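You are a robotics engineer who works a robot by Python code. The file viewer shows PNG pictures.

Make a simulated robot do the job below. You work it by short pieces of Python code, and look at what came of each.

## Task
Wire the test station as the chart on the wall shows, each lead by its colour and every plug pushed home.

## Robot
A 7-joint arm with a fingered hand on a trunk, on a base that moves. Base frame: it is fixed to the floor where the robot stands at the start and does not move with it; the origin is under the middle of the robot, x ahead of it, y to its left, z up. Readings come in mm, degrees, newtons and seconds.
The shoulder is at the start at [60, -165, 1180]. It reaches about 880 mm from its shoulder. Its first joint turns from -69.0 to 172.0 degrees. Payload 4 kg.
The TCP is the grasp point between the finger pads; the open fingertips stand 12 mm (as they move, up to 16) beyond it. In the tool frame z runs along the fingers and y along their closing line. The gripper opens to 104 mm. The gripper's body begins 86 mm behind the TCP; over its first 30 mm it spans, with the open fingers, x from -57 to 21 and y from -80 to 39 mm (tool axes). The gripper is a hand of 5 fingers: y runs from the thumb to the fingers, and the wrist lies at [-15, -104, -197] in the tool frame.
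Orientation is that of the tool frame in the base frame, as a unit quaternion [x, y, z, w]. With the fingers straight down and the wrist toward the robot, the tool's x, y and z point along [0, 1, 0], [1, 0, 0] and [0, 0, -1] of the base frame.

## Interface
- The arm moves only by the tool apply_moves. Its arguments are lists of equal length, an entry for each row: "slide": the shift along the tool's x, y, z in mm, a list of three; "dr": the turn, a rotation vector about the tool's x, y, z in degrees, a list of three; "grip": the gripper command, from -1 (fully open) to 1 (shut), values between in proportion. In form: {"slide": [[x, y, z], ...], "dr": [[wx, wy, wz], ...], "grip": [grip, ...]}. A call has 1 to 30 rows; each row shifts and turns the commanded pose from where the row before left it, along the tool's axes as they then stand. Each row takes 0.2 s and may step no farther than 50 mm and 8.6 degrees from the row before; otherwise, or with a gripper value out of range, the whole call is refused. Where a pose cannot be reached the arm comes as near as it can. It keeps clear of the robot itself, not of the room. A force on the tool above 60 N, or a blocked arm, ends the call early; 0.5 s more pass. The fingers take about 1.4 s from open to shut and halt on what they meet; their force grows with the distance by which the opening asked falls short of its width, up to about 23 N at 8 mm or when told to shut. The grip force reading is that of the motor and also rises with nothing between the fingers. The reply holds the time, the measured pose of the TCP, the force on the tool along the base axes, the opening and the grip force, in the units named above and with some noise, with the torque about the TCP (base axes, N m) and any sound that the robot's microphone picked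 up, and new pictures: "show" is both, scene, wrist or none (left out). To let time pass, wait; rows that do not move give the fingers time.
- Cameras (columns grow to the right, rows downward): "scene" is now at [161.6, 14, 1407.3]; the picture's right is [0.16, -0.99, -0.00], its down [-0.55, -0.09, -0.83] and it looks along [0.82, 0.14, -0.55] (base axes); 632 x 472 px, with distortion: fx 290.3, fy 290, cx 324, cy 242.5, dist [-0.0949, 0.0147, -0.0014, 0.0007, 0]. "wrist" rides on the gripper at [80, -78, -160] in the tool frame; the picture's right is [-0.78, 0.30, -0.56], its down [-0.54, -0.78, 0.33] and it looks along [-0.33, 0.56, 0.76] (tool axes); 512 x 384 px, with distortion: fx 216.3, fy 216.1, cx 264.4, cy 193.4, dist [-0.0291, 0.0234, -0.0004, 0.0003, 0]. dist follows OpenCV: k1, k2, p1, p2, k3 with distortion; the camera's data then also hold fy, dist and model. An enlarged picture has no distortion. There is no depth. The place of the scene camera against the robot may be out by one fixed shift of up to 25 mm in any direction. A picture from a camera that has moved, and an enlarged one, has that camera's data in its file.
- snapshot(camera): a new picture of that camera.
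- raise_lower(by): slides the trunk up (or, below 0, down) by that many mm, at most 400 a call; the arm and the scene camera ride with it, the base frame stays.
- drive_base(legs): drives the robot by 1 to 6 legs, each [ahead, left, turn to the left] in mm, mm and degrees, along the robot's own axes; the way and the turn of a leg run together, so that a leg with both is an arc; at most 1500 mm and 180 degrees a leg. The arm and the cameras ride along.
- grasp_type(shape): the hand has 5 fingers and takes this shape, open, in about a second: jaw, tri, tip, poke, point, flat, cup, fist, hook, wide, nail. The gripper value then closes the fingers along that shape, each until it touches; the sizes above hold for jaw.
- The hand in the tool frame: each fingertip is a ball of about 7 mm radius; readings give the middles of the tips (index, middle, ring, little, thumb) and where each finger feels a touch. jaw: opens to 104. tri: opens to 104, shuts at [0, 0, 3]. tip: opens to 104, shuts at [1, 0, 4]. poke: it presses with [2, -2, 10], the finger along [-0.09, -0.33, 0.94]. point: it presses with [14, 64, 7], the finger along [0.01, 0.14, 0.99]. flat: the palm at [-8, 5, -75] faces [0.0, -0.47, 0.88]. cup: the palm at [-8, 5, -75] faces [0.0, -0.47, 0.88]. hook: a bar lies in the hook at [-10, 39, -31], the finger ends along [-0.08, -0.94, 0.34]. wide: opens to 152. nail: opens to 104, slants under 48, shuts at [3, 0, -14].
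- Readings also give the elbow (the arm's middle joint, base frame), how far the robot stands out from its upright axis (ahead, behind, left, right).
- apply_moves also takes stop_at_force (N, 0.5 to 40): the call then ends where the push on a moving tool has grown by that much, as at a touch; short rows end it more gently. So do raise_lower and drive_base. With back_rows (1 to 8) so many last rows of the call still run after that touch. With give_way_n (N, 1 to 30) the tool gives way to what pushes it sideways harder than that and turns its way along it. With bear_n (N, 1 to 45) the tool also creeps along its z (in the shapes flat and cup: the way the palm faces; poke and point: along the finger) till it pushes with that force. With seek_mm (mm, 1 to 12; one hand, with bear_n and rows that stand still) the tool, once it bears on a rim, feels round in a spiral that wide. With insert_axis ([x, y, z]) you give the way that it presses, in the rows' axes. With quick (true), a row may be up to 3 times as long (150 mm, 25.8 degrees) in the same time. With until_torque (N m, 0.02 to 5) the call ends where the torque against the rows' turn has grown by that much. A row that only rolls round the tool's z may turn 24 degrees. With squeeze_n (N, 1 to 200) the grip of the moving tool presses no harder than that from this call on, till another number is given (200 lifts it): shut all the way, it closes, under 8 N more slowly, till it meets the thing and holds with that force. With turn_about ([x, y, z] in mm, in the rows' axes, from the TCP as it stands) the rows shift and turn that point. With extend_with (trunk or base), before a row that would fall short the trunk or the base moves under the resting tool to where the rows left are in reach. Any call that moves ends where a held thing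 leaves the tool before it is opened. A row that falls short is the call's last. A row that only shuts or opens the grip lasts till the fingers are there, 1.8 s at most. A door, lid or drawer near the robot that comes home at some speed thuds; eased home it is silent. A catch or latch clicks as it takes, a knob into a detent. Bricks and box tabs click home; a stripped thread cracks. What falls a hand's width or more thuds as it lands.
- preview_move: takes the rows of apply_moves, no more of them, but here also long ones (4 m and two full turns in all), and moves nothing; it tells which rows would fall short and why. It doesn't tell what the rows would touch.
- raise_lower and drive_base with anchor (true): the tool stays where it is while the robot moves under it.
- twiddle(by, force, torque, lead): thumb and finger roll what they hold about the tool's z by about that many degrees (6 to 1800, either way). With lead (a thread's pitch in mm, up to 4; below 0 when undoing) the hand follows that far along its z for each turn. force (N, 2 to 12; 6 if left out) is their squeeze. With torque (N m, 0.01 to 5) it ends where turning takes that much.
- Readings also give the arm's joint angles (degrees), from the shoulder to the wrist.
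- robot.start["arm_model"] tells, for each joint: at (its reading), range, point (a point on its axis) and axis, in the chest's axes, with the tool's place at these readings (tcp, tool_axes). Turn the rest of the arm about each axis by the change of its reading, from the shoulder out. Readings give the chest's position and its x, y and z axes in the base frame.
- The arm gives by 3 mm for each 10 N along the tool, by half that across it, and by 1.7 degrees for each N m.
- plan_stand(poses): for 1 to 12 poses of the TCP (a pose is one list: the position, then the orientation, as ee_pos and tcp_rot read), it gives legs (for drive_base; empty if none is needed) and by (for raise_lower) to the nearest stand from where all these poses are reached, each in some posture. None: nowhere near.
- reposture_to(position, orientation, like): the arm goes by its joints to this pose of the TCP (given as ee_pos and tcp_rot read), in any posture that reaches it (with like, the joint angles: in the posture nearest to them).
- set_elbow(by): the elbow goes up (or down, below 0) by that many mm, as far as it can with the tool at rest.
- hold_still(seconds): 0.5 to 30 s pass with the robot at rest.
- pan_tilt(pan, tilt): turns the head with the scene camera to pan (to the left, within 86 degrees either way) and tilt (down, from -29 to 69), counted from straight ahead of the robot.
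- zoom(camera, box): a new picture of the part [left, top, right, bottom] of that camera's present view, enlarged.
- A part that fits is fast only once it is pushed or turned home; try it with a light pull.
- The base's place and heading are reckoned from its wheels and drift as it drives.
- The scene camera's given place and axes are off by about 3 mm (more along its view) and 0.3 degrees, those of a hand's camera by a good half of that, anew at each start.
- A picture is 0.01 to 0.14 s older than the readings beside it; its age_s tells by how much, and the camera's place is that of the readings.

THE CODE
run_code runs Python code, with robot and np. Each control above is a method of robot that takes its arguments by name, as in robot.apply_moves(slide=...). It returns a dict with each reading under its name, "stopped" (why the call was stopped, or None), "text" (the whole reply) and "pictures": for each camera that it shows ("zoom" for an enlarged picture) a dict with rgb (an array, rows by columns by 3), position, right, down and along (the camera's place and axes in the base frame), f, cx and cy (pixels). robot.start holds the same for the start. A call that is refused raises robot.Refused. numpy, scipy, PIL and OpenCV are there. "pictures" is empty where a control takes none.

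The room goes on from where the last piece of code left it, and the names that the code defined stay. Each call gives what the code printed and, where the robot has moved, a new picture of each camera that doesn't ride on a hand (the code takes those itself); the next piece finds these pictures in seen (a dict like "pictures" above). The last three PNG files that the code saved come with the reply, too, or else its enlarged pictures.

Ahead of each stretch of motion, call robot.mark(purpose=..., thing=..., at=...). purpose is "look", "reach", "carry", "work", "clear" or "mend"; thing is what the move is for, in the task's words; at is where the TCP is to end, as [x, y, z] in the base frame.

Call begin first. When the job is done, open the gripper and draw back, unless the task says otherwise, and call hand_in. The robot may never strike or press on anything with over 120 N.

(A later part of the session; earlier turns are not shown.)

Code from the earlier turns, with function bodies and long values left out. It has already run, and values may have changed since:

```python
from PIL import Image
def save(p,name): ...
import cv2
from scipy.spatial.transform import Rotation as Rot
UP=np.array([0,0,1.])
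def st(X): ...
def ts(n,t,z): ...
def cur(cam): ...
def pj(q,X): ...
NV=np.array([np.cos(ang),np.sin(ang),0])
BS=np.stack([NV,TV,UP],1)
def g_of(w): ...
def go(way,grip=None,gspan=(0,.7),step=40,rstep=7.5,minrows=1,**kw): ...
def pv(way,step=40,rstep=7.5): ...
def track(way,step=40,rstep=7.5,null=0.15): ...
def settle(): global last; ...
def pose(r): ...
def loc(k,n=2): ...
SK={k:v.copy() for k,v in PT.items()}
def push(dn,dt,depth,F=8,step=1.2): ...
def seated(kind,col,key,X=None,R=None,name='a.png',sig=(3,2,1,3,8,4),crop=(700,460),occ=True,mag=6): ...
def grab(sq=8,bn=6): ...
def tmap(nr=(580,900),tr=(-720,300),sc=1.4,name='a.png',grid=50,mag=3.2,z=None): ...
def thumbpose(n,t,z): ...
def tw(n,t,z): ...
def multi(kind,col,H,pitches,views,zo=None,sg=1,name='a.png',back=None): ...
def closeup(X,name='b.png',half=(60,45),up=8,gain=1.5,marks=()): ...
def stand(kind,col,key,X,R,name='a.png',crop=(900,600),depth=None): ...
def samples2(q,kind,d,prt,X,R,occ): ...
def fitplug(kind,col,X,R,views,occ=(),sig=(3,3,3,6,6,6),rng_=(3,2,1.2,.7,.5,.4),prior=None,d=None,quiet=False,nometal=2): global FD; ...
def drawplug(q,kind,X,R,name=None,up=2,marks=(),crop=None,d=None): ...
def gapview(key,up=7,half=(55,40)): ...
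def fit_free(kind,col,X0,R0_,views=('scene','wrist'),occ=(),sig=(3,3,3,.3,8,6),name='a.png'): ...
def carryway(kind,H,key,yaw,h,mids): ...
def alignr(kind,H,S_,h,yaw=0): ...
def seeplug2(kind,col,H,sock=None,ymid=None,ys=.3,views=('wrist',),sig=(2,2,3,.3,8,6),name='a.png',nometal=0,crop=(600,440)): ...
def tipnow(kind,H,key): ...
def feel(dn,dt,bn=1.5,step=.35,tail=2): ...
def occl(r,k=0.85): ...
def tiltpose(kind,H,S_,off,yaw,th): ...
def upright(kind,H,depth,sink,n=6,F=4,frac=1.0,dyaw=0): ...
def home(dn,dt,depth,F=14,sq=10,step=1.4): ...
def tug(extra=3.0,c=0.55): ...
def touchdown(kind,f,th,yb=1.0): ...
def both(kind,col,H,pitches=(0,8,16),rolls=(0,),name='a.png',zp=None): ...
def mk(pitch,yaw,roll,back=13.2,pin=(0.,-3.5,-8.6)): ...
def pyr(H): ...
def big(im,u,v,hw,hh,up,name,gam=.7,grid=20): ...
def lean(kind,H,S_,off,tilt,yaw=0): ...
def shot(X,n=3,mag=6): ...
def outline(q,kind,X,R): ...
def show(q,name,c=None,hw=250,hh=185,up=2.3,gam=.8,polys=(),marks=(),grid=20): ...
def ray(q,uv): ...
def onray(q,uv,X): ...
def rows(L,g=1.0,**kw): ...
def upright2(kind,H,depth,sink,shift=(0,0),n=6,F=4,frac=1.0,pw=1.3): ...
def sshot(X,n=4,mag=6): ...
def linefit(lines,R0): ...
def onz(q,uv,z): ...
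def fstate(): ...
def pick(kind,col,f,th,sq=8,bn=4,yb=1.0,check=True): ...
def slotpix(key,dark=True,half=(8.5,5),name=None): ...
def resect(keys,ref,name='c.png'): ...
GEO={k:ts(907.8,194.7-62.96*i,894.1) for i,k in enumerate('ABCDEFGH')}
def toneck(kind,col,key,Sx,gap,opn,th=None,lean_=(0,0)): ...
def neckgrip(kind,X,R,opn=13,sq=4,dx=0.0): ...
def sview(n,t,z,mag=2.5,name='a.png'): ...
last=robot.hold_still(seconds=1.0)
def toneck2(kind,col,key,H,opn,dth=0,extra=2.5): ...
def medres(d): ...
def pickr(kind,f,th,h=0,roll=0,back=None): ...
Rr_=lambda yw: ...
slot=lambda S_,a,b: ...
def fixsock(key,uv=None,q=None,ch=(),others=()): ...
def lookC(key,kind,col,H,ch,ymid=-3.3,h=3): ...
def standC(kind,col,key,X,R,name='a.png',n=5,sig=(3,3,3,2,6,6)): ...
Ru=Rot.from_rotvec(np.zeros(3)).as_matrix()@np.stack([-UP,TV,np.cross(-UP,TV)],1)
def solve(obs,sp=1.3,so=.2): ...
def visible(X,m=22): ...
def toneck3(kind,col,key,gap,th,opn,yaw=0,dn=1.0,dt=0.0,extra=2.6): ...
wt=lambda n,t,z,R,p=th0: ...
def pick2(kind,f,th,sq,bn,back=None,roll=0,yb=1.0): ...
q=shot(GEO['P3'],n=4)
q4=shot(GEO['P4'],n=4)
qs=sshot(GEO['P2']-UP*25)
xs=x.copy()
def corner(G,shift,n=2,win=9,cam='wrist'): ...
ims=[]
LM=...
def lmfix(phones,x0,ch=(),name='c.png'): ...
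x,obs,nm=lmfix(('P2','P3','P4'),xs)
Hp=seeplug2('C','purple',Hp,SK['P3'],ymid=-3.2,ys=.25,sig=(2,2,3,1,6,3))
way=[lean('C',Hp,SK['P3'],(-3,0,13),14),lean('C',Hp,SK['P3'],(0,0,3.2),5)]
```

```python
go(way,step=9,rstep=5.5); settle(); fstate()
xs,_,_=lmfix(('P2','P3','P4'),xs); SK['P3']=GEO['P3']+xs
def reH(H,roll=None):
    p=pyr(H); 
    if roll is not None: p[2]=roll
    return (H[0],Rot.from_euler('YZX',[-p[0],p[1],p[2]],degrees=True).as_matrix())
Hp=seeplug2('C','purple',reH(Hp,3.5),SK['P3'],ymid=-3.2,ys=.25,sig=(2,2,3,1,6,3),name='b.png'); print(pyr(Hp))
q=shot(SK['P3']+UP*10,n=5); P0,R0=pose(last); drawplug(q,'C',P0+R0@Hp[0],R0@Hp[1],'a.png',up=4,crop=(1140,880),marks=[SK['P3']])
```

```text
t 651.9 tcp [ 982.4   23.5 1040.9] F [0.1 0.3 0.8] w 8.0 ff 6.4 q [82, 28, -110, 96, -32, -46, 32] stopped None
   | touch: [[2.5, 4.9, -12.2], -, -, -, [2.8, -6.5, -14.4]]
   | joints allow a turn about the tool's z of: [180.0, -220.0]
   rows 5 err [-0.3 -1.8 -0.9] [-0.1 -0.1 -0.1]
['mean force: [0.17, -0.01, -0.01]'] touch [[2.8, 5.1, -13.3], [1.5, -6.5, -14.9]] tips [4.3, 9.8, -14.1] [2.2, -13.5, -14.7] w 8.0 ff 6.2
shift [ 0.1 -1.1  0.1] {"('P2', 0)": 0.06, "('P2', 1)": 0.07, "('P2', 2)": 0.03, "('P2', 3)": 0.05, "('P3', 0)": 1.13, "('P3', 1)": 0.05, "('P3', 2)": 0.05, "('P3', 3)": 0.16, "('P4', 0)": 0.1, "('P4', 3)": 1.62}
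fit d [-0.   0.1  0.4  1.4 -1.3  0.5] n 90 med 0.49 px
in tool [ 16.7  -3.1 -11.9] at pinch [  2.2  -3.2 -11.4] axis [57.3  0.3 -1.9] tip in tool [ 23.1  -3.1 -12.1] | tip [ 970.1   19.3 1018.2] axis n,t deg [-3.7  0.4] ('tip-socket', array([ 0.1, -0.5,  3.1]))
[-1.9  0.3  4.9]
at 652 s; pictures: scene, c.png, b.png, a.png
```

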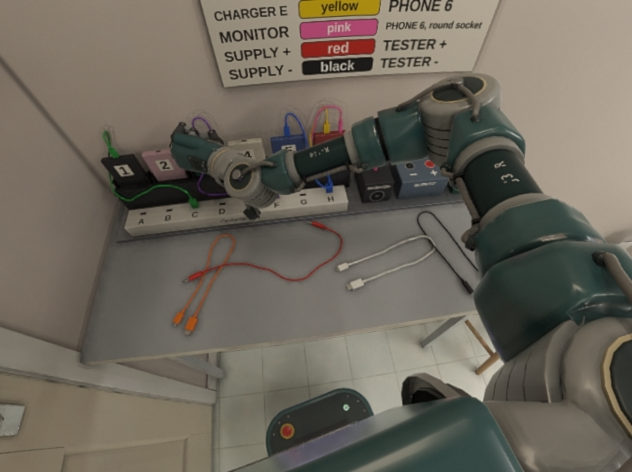

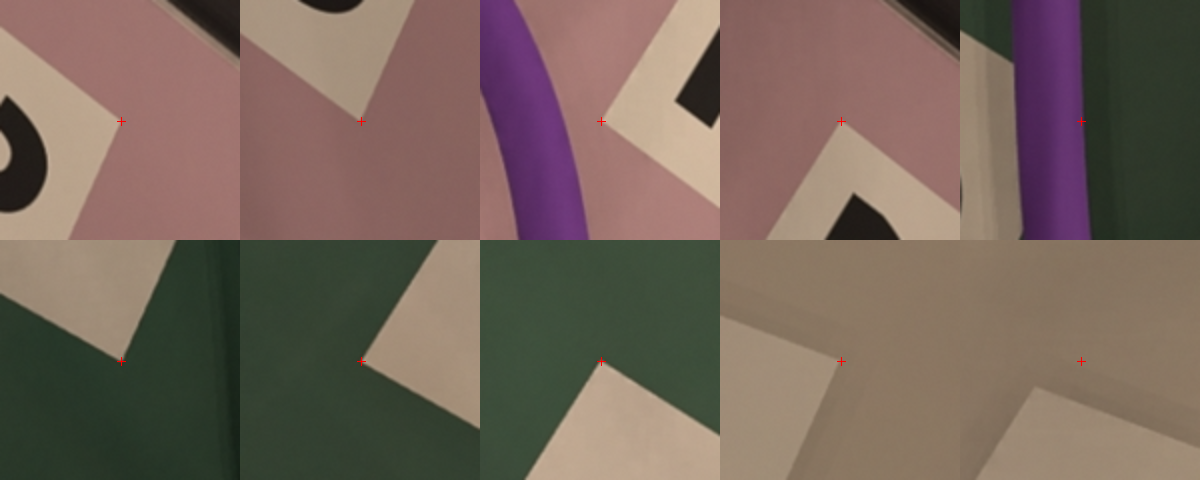

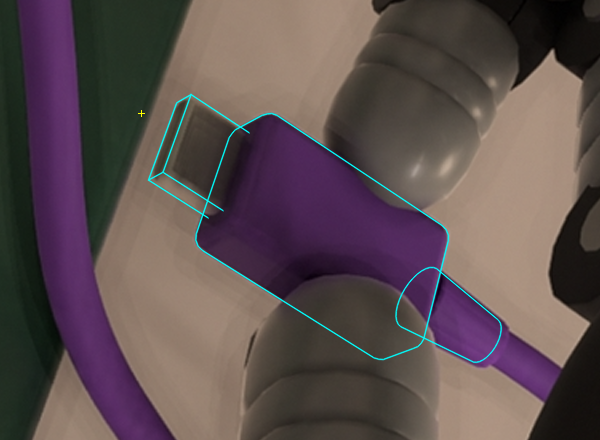

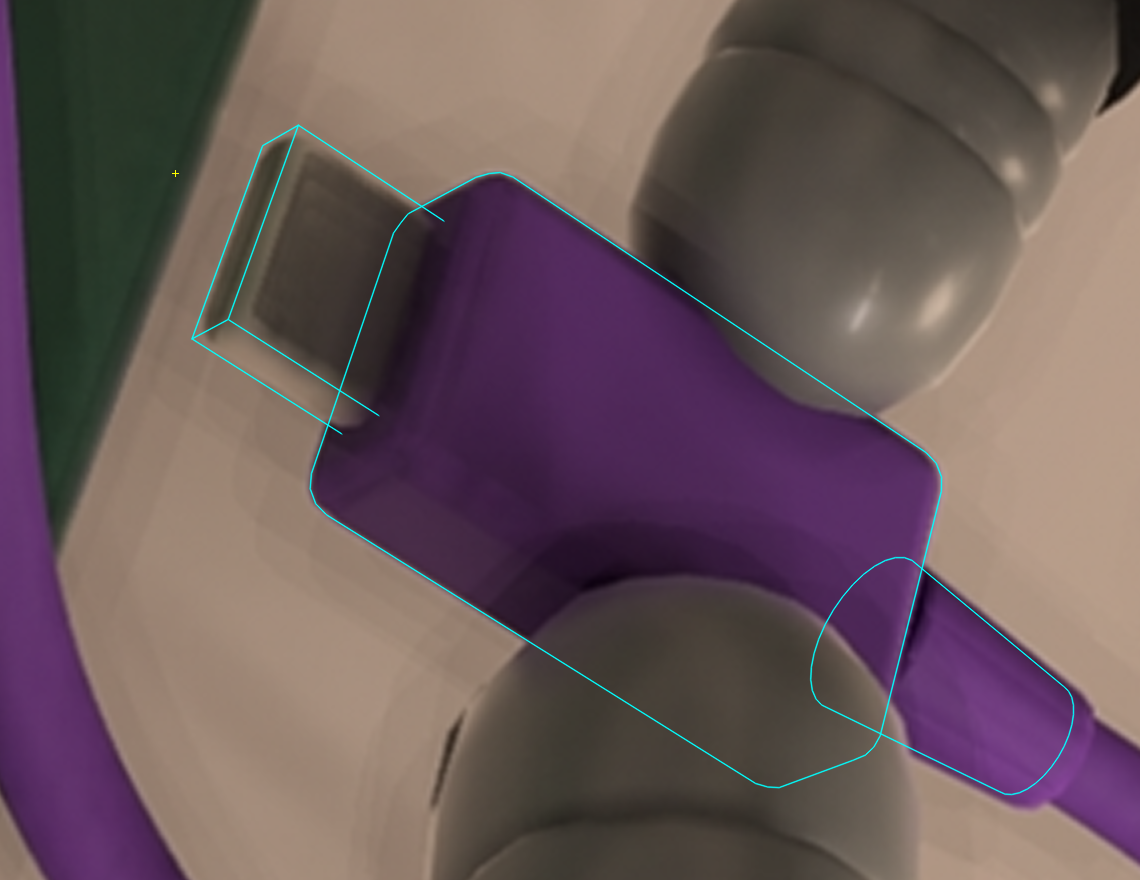

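```python
d=tipnow('C',Hp,'P3')
robot.mark(purpose='work',thing='push purple small plug into phone 3',at=(pose(last)[0]-UP*8).tolist())
upright2('C',Hp,0,8.5,shift=(-d[0],-d[1]),F=4.5,pw=1.1); settle(); fstate()
xs,_,_=lmfix(('P2','P3','P4'),xs); SK['P3']=GEO['P3']+xs
Hp2=seeplug2('C','purple',Hp,SK['P3'],ymid=-3.2,ys=.25,sig=(2,2,3,1,6,3),nometal=99,name='b.png'); print(pyr(Hp2))
q=shot(SK['P3']+UP*10,n=5); P0,R0=pose(last); drawplug(q,'C',P0+R0@Hp2[0],R0@Hp2[1],'a.png',up=4,crop=(1140,880),marks=[SK['P3']])
```

```text
tip-socket [ 0.1 -0.5  3.1] axis [-3.7  0.4]
turn [-0.4 -3.7 -0.1]
t 653.9 tcp [ 981.3   24.2 1036.1] F [-1.3  0.4  3.7] w 7.9 ff 6.8 q [80, 27, -110, 95, -37, -48, 32] stopped None
   | touch: [[1.8, 4.9, -12.5], -, -, -, [1.8, -7.5, -15.7]]
   | joints allow a turn about the tool's z of: [170.0, -220.0]
['mean force: [-1.23, 0.05, 4.15]'] touch [[2.5, 4.8, -12.4], [2.0, -7.2, -14.6]] tips [4.3, 9.8, -14.1] [0.0, -13.3, -15.8] w 7.9 ff 6.5
shift [ 0.5 -1.5  0.6] {"('P2', 0)": 0.29, "('P2', 1)": 0.31, "('P2', 2)": 1.53, "('P2', 3)": 0.27, "('P3', 0)": 1.85, "('P3', 1)": 0.05, "('P3', 2)": 0.04, "('P3', 3)": 0.05, "('P4', 0)": 0.15, "('P4', 3)": 0.12}
fit d [-1.9 -0.7  0.3  0.4 -2.1 -2.9] n 54 med 0.37 px
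in tool [ 14.8  -3.8 -11.6] at pinch [  2.2  -3.2 -11.6] axis [57.2 -2.8 -0.1] tip in tool [ 21.2  -4.1 -11.6] | tip [ 970.8   19.2 1014.5] axis n,t deg [ 2.  -2.8] ('tip-socket', array([ 0.4, -0.2, -1.1]))
[-0.1 -2.8  5.2]
at 654 s; pictures: scene, c.png, b.png, a.png
```

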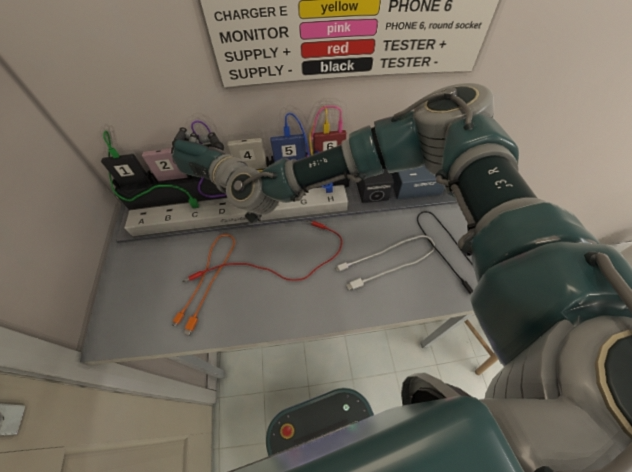

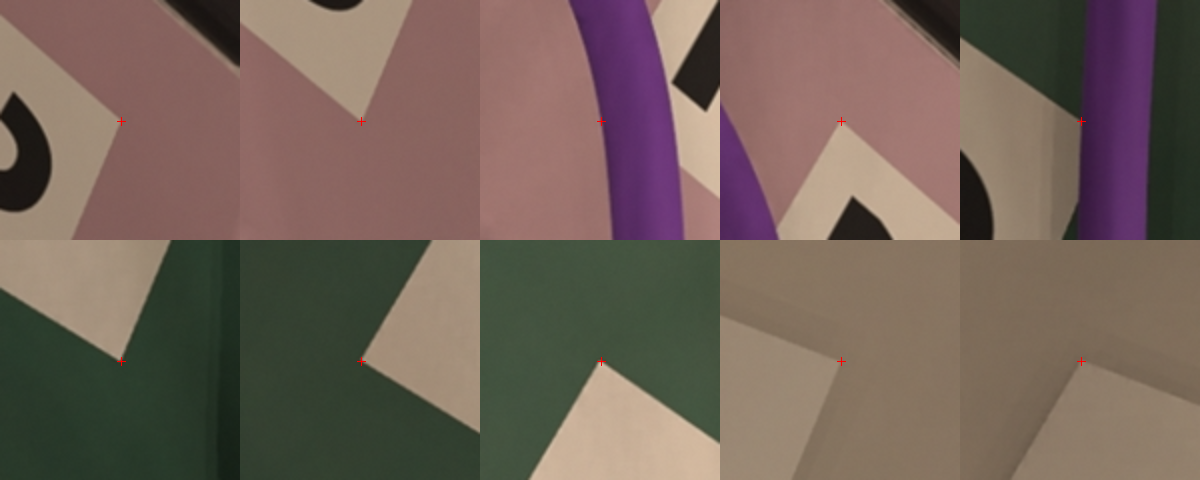

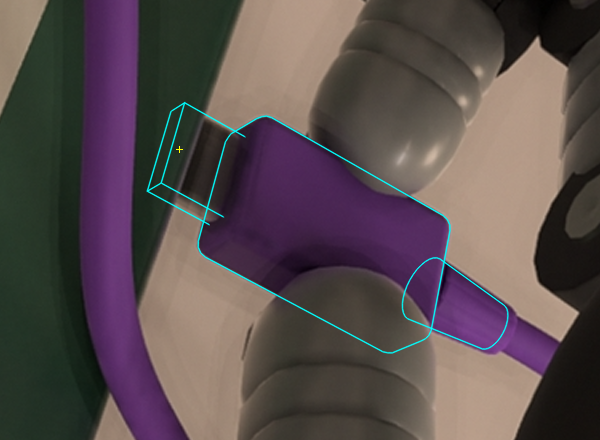

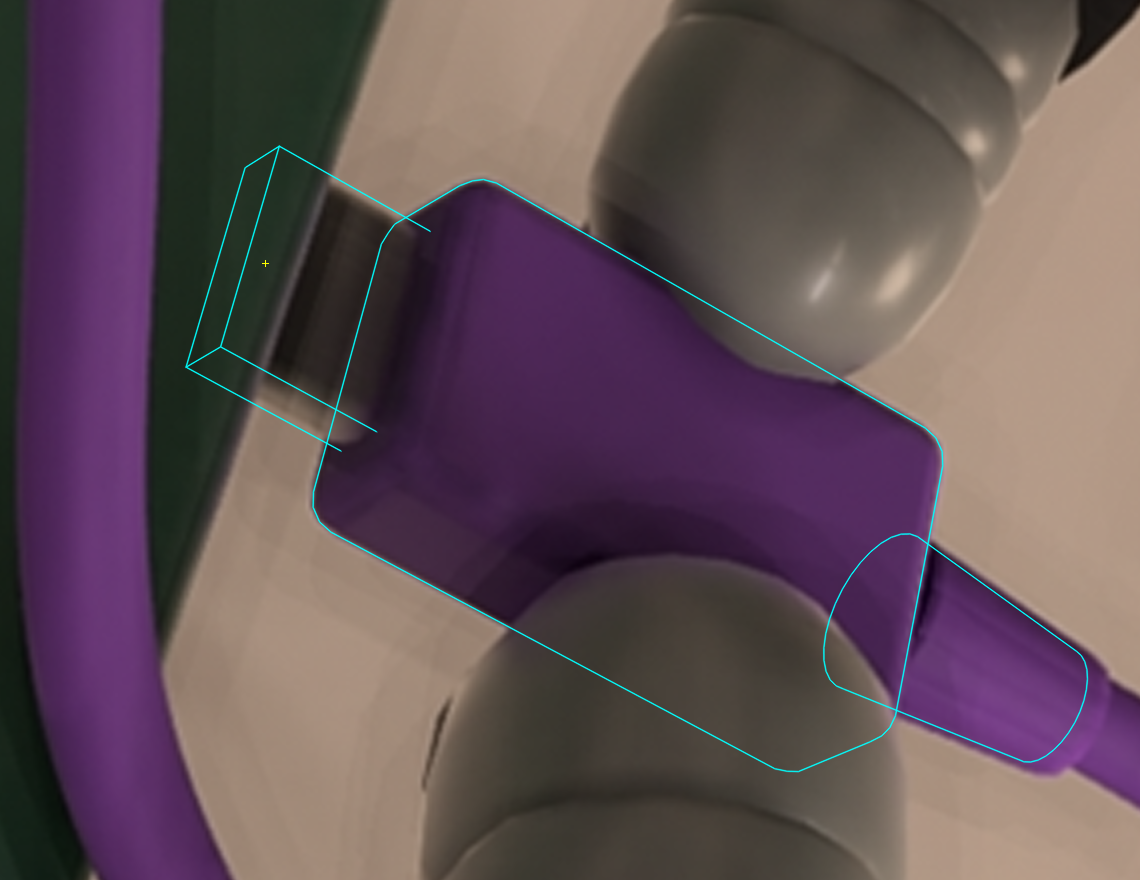

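```python
rows([(.5,-.8,-.8),(0,0,-1.1),(0,0,-1.1),(0,0,-1.1)],stop_at_force=5); settle(); fstate()
xs,_,_=lmfix(('P2','P3','P4'),xs); SK['P3']=GEO['P3']+xs
P0,R0=pose(last); X,R=standC('C','purple','P3',P0+R0@Hp2[0]+UP*1.5,R0@Hp2[1]); print('in tool',R0.T@(X-P0))
```

```text
t 655.6 tcp [ 982.    25.9 1031.2] F [-1.6 -0.2  4.2] w 7.7 ff 6.8 q [79, 27, -110, 94, -38, -48, 33] stopped None
   | touch: [[3.5, 4.8, -13.2], -, -, -, [1.2, -6.8, -15.3]]
   | joints allow a turn about the tool's z of: [170.0, -220.0]
['mean force: [-0.94, 0.41, 4.78]'] touch [[3.2, 5.3, -12.9], [0.9, -6.9, -14.8]] tips [4.3, 9.8, -14.1] [0.0, -13.3, -15.8] w 7.7 ff 6.8
shift [-0.5 -1.   0.2] {"('P2', 0)": 0.4, "('P2', 1)": 3.63, "('P2', 2)": 0.06, "('P2', 3)": 1.83, "('P3', 0)": 0.68, "('P3', 1)": 1.01, "('P3', 2)": 1.06, "('P3', 3)": 0.75, "('P4', 0)": 0.04, "('P4', 3)": 0.65}
fit d [-2.3 -0.7 -1.8  1.8  1.6  1.9] n 51 med 0.46 px
P3 tip [ 0.   0.6 -1.9] axis n,t [ 0.4 -0.8] yaw -2.3 | neck-socket [-0.2  1.1 32.5] neck-NK in tool [-19.4  -1.2   0.3]
in tool [ 11.   -4.2 -13.5]
at 656 s; pictures: scene, c.png, a.png
```

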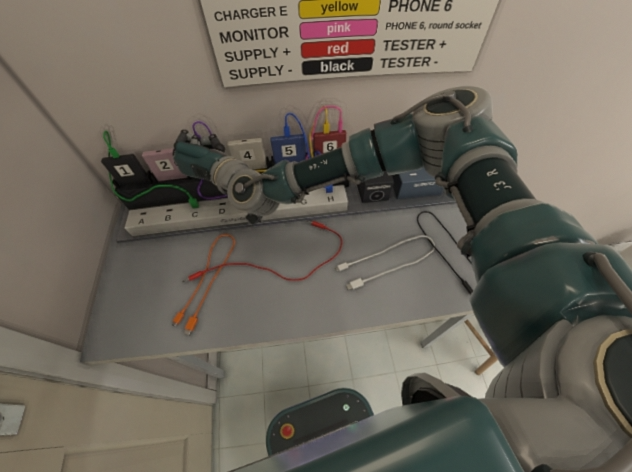

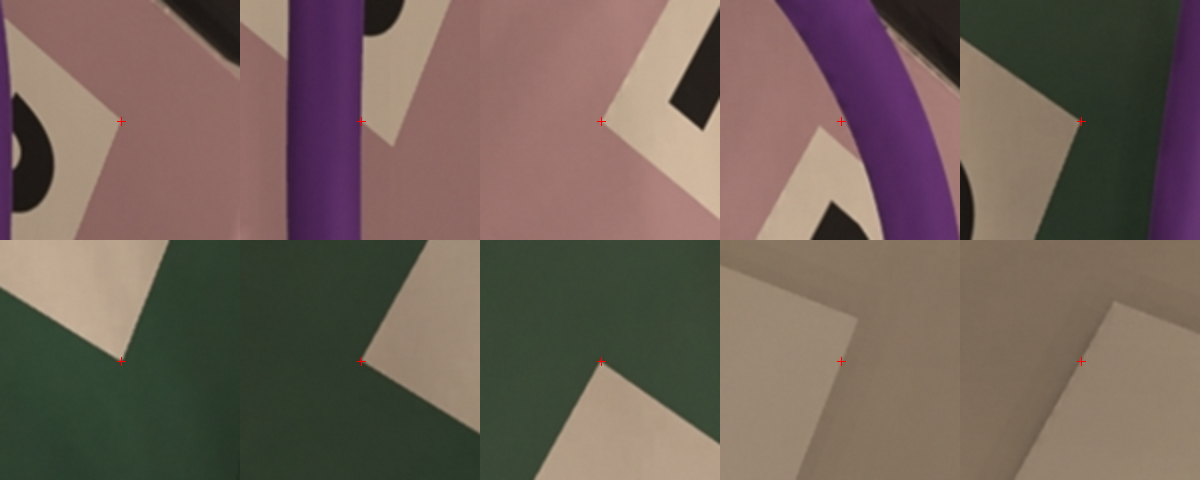

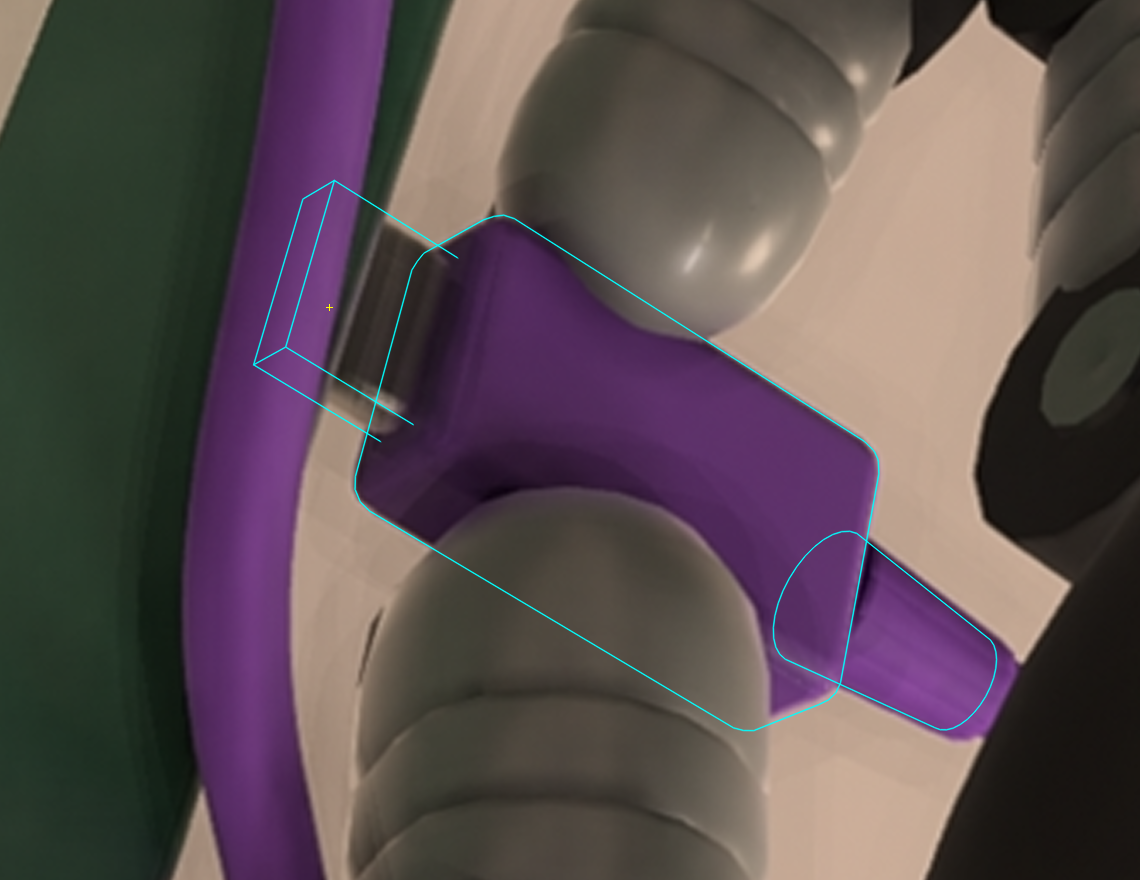

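```python
SK['P3']=GEO['P3']+BS@np.array([.2,-1.0,.4])
toneck3('C','purple','P3',4.6,12,19,dn=.5,dt=-1,extra=1.6)
xs,_,_=lmfix(('P2','P3','P4'),SK['P3']-GEO['P3']); SK['P3']=GEO['P3']+xs
X,R=standC('C','purple','P3',SK['P3']+UP*4.7,Ru,sig=(3,3,3,1,6,6))
X,R=standC('C','purple','P3',X,R,sig=(3,3,3,1,6,6))
```

```text
t 659.4 tcp [ 983.9   19.6 1048.2] F [-0.5 -0.5  0.3] w 19.7 ff 0.2 q [86, 27, -109, 99, -12, -47, 25] stopped None
   | joints allow a turn about the tool's z of: [190.0, -210.0]
shift [ 0.4 -0.2  1.4] {"('P2', 0)": 0.18, "('P2', 1)": 0.16, "('P2', 2)": 0.05, "('P2', 3)": 0.11, "('P3', 0)": 0.1, "('P3', 1)": 0.03, "('P3', 2)": 0.06, "('P3', 3)": 0.2, "('P4', 0)": 0.15, "('P4', 1)": 0.23, "('P4', 2)": 0.24, "('P4', 3)": 0.16}
fit d [ 2.1 -3.4  0.1 -0.   1.2  2.4] n 7 med 0.48 px
P3 tip [-0.1 -3.1 -3.8] axis n,t [-1.2  2.4] yaw -0.0 | neck-socket [ 0.6 -4.6 30.6] neck-NK in tool [ 1.5 -0.6  0.4]
fit d [-2.3  1.9  3.2  1.1 32.2  9.8] n 64 med 0.46 px
P3 tip [-0.2 -0.3 -0.3] axis n,t [-31.2  11.6] yaw -3.9 | neck-socket [18.6 -7.2 27.7] neck-NK in tool [ 0.7 -3.4 18.5]
at 660 s; pictures: scene, c.png, a.png
```

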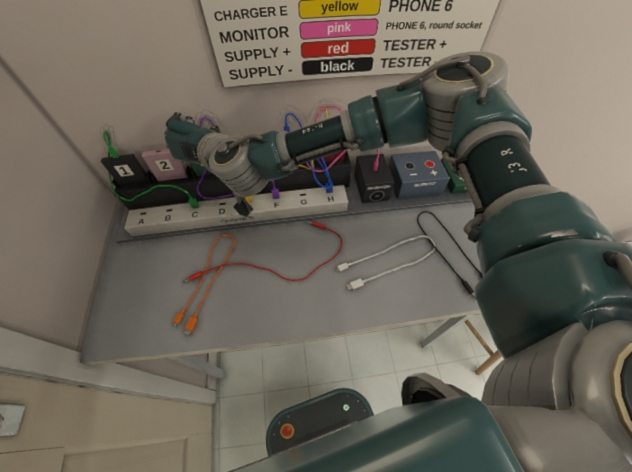

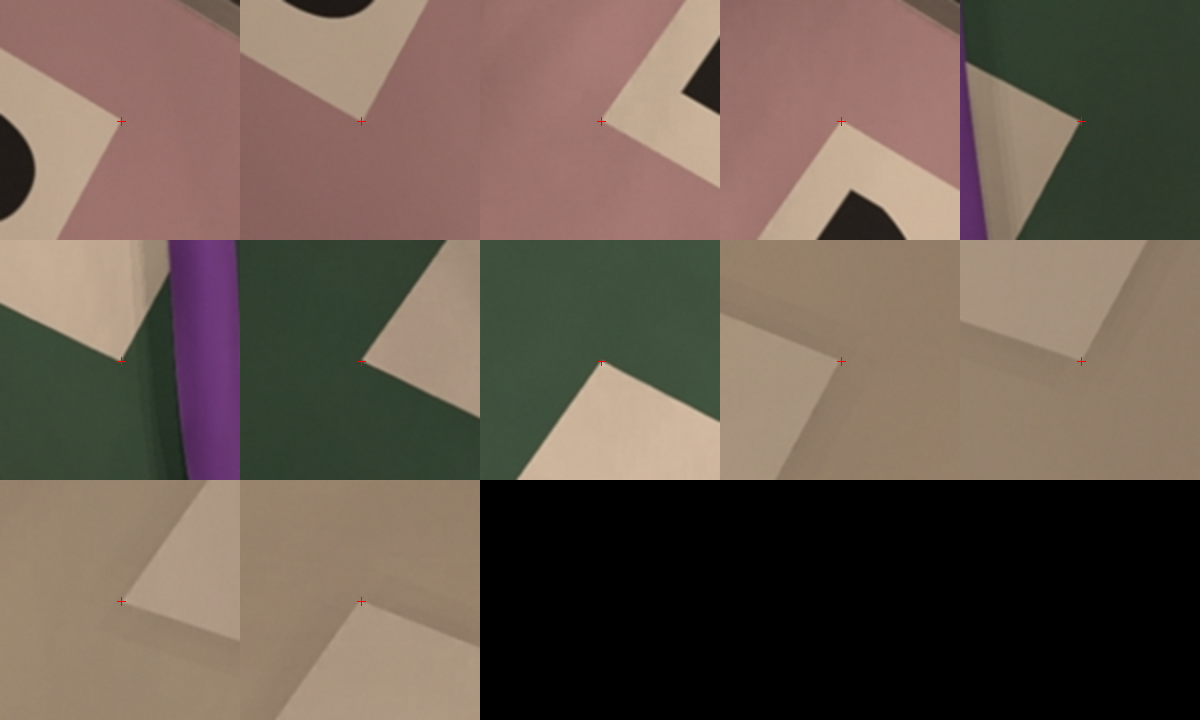

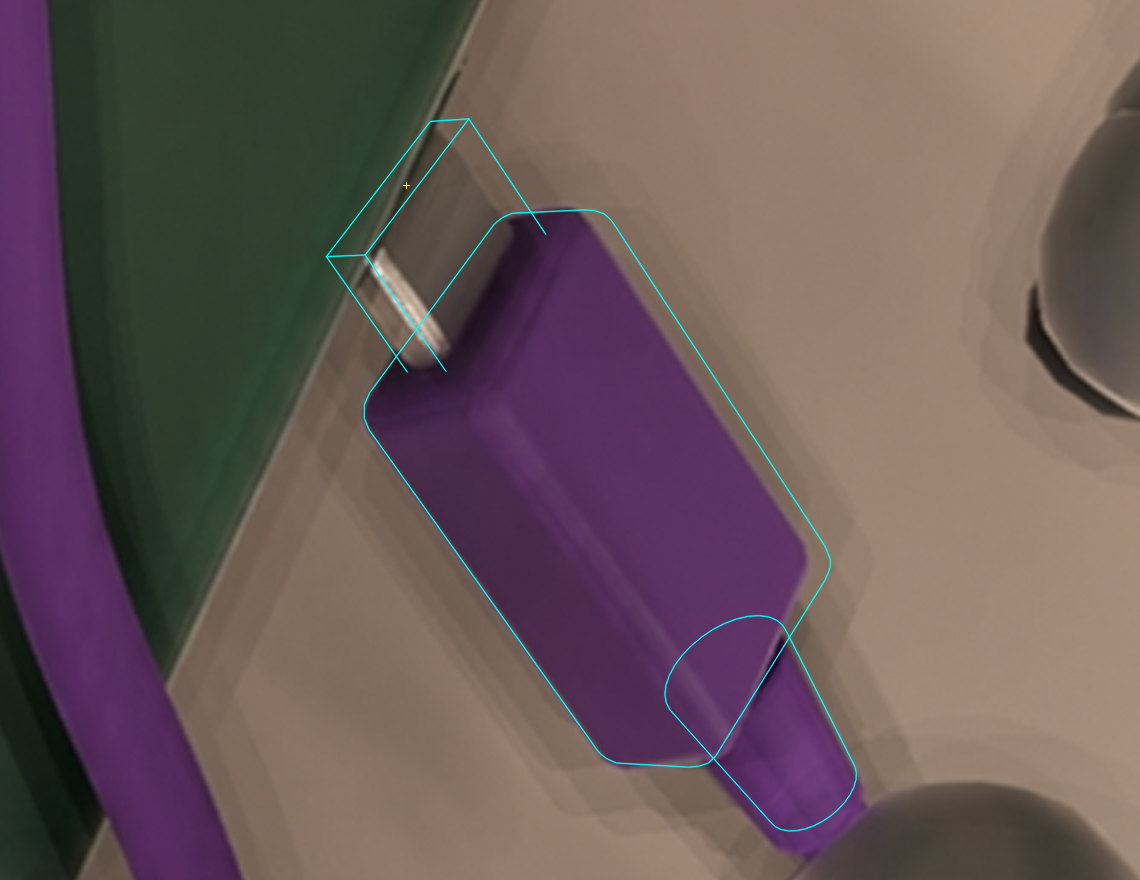

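```python
for it in range(3):
    X,R=standC('C','purple','P3',X,R,sig=(3,3,3,10,8,8))
print('R in station',np.round(BS.T@R,2))
save(cur('wrist'),'b.png')
qs=sshot(X-R[:,0]*12); show(qs,'c.png',grid=0,polys=outline(qs,'C',X,R))
```

```text
fit d [ 0.7 -0.5 -0.1 12.6 -0.6  0.3] n 78 med 0.25 px
P3 tip [-0.6 -0.7 -0.9] axis n,t [-30.7  11.8] yaw -14.4 | neck-socket [17.9 -7.7 27.2] neck-NK in tool [ 1.3 -3.9 17.9]
fit d [ 0.  -0.  -0.   0.1 -0.   0. ] n 78 med 0.25 px
P3 tip [-0.6 -0.7 -0.9] axis n,t [-30.7  11.8] yaw -14.5 | neck-socket [17.9 -7.8 27.2] neck-NK in tool [ 1.3 -3.9 17.9]
fit d [-0. -0.  0. -0.  0. -0.] n 78 med 0.27 px
P3 tip [-0.6 -0.7 -0.9] axis n,t [-30.7  11.8] yaw -14.5 | neck-socket [17.9 -7.8 27.2] neck-NK in tool [ 1.3 -3.9 17.9]
R in station [[-0.5  0.2  0.8]
 [ 0.2  1.  -0.2]
 [-0.8  0.1 -0.6]]
at 660 s; pictures: a.png, b.png, c.png
```

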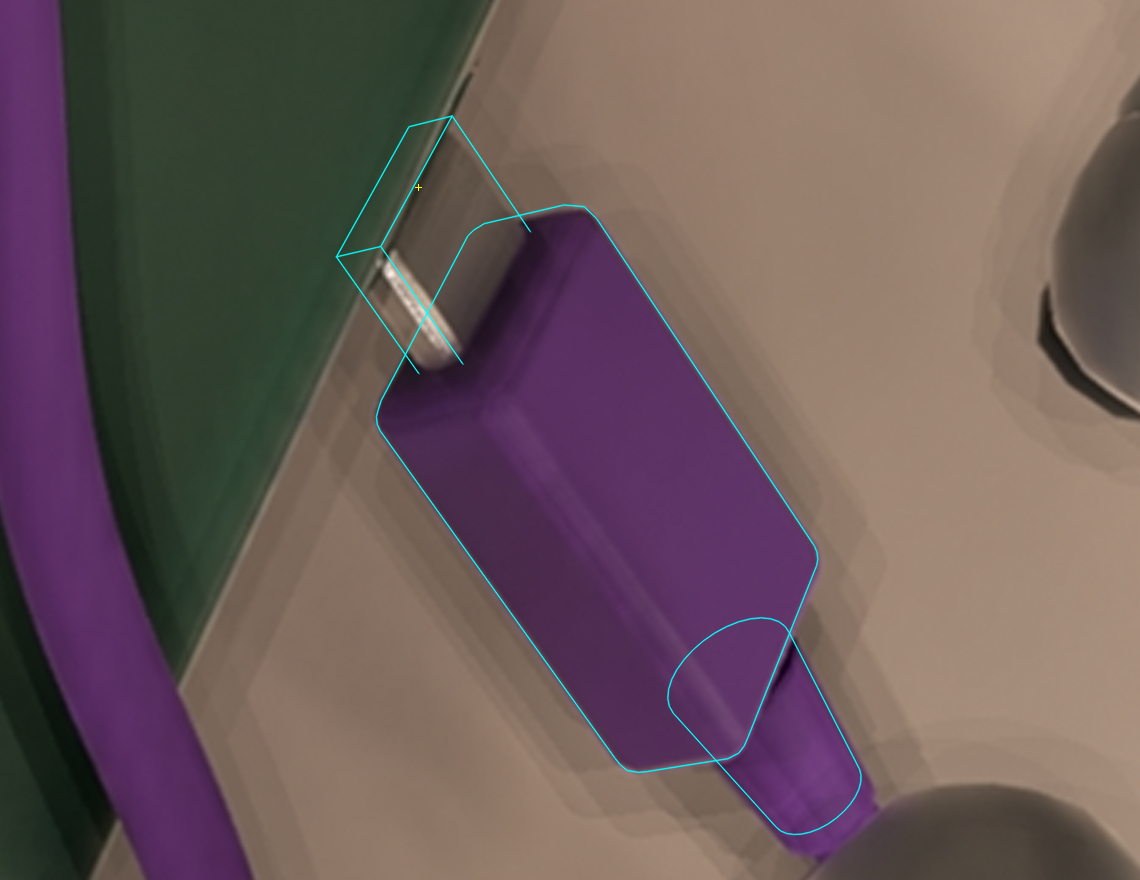

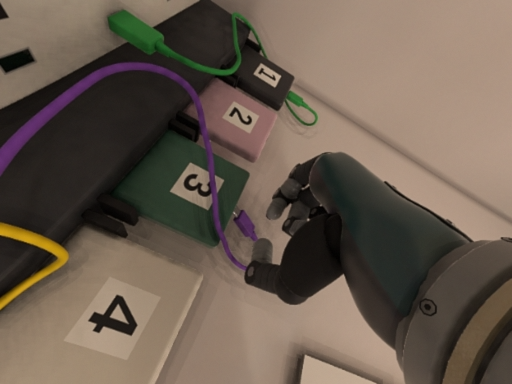

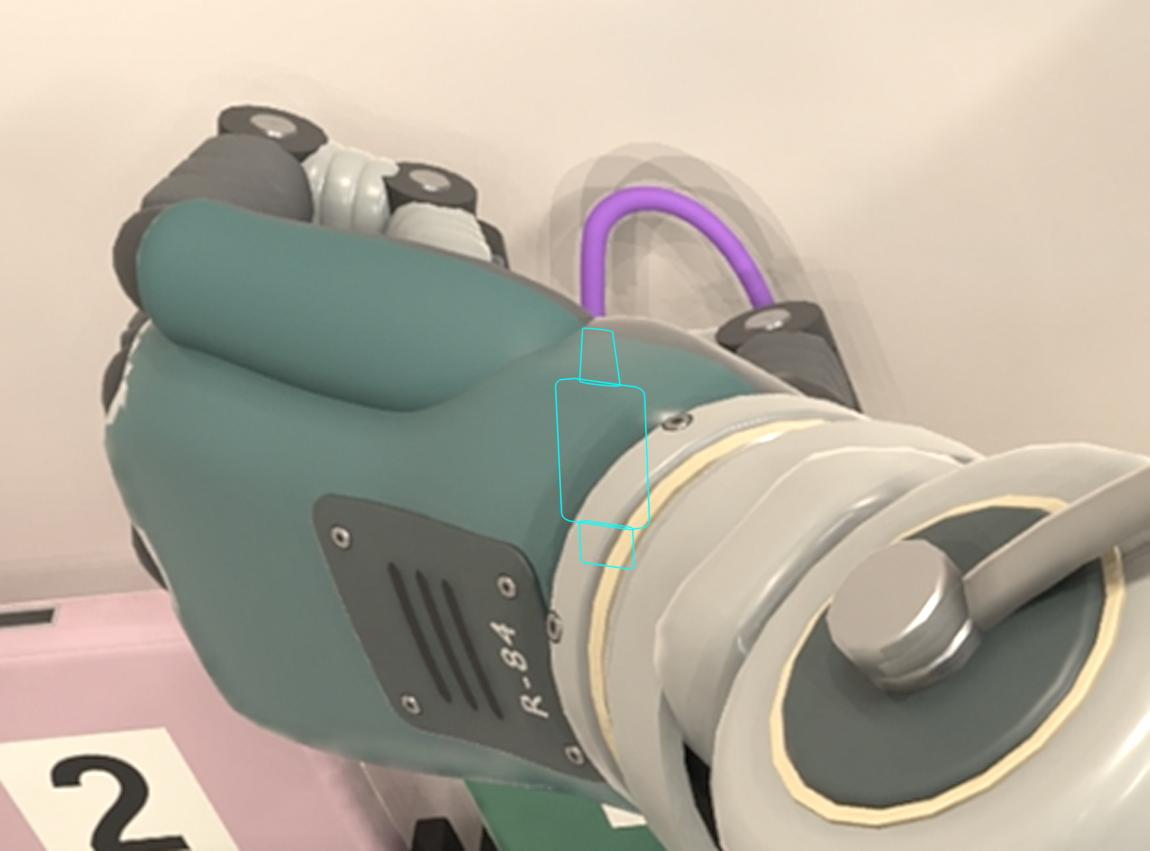

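```python
qw=shot(ts(995,305,1040),n=3,mag=3); show(qw,'a.png',hw=250,hh=185,grid=20,up=2.2,marks=[ts(n_,305,1040) for n_ in (990,1000,1010)])
qs=sshot(ts(995,305,1100),n=3,mag=4); show(qs,'b.png',hw=250,hh=185,grid=20,up=2.2,marks=[ts(n_,305,1100) for n_ in (990,1000,1010)])
```

```text
at 660 s; pictures: a.png, b.png
```

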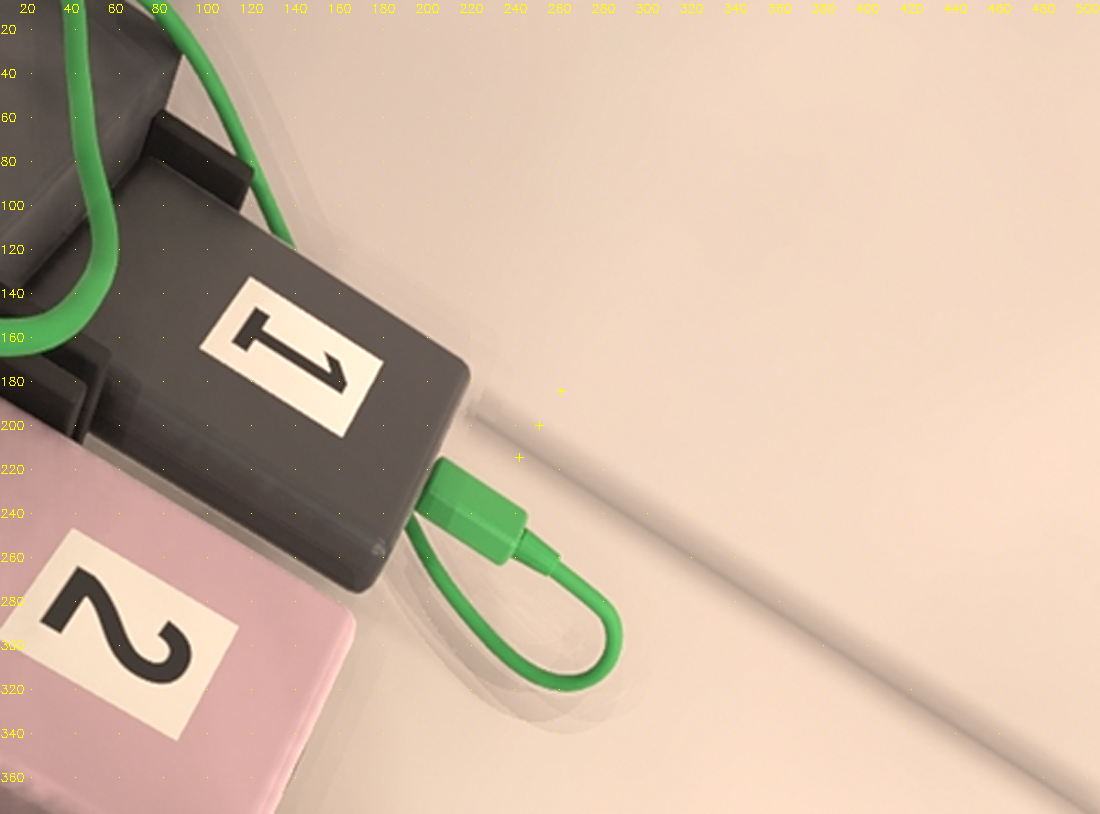

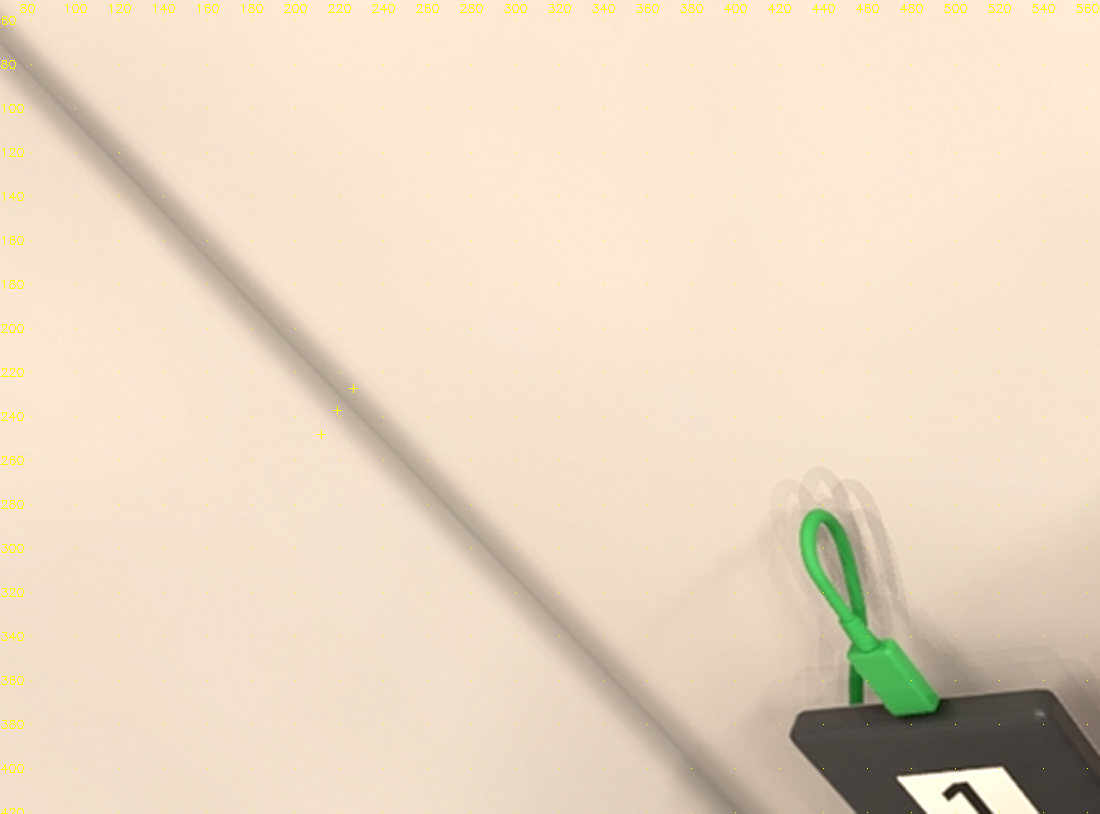

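```python
Rt=mk(5,0,0)[1]; Rg=R@Rt.T; G0=np.array([2.4,-2.2,-14.0]); pg=X-R[:,0]*16
wg=(pg-Rg@G0,Rg); print(st(pg),'thumb joint',st(wg[0]+Rg@[3,-45,-17]))
way=[(wg[0]-Rg[:,2]*13,Rg),(wg[0]-Rg[:,2]*5,Rg)]
pv(way+[wg])
robot.mark(purpose='mend',thing='grip the tipped purple plug again',at=wg[0].tolist())
go(way,grip=g_of(22),step=8,rstep=6); settle(); fstate()
xs,_,_=lmfix(('P2','P3','P4'),xs); SK['P3']=GEO['P3']+xs
for it in range(2): X,R=standC('C','purple','P3',X,R,sig=(3,3,3,6,6,6))
P0,R0=pose(last); print('grip point in tool',R0.T@(X-R[:,0]*16-P0),pyr((None,R0.T@R)))
```

```text
[ 981.7   15.4 1033.7] thumb joint [ 968.2  -25.3 1031.9]
6 rows: every row is in reach
fingertips at the last pose, as now bent (base frame): [[937.0, 308.0, 1034.0], [919.0, 284.0, 1063.0], [924.0, 280.0, 1080.0], [926.0, 278.0, 1093.0], [937.0, 273.0, 1032.0]]
t 661.9 tcp [ 990.8   15.2 1028.3] F [ 0.   0.4 -1. ] w 21.5 ff 0.0 q [93, 23, -106, 92, 26, -48, 25] stopped None
   | joints allow a turn about the tool's z of: [180.0, -180.0]
   rows 7 err [ 0.3 -0.5 -1.7] [-0.2  0.2 -0. ]
['mean force: [0.31, -0.39, 0.02]'] touch [] tips [2.1, 18.3, -13.8] [3.4, -17.5, -14.6] w 21.5 ff 0.1
shift [ 0.  -0.4 -0.4] {"('P2', 0)": 0.15, "('P2', 1)": 0.12, "('P2', 2)": 0.13, "('P2', 3)": 0.11, "('P3', 0)": 0.09, "('P3', 1)": 0.05, "('P3', 2)": 0.11, "('P3', 3)": 0.09, "('P4', 0)": 0.21, "('P4', 2)": 0.3, "('P4', 3)": 0.19}
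fit d [ 1.5 -0.1  0.4  7.6 -2.2  1.5] n 76 med 0.23 px
P3 tip [-0.4 -0.3 -0.7] axis n,t [-28.5  12.7] yaw -21.3 | neck-socket [16.7 -7.9 28.1] neck-NK in tool [-11.6  -0.    1.2]
fit d [ 0.  -0.  -0.   0.4 -0.3  0.2] n 78 med 0.24 px
P3 tip [-0.4 -0.2 -0.8] axis n,t [-28.2  12.8] yaw -21.7 | neck-socket [16.5 -7.9 28.2] neck-NK in tool [-11.6  -0.1   1. ]
grip point in tool [  2.7  -2.5 -10.3] [7.8 1.6 7.9]
at 662 s; pictures: scene, c.png, a.png
```

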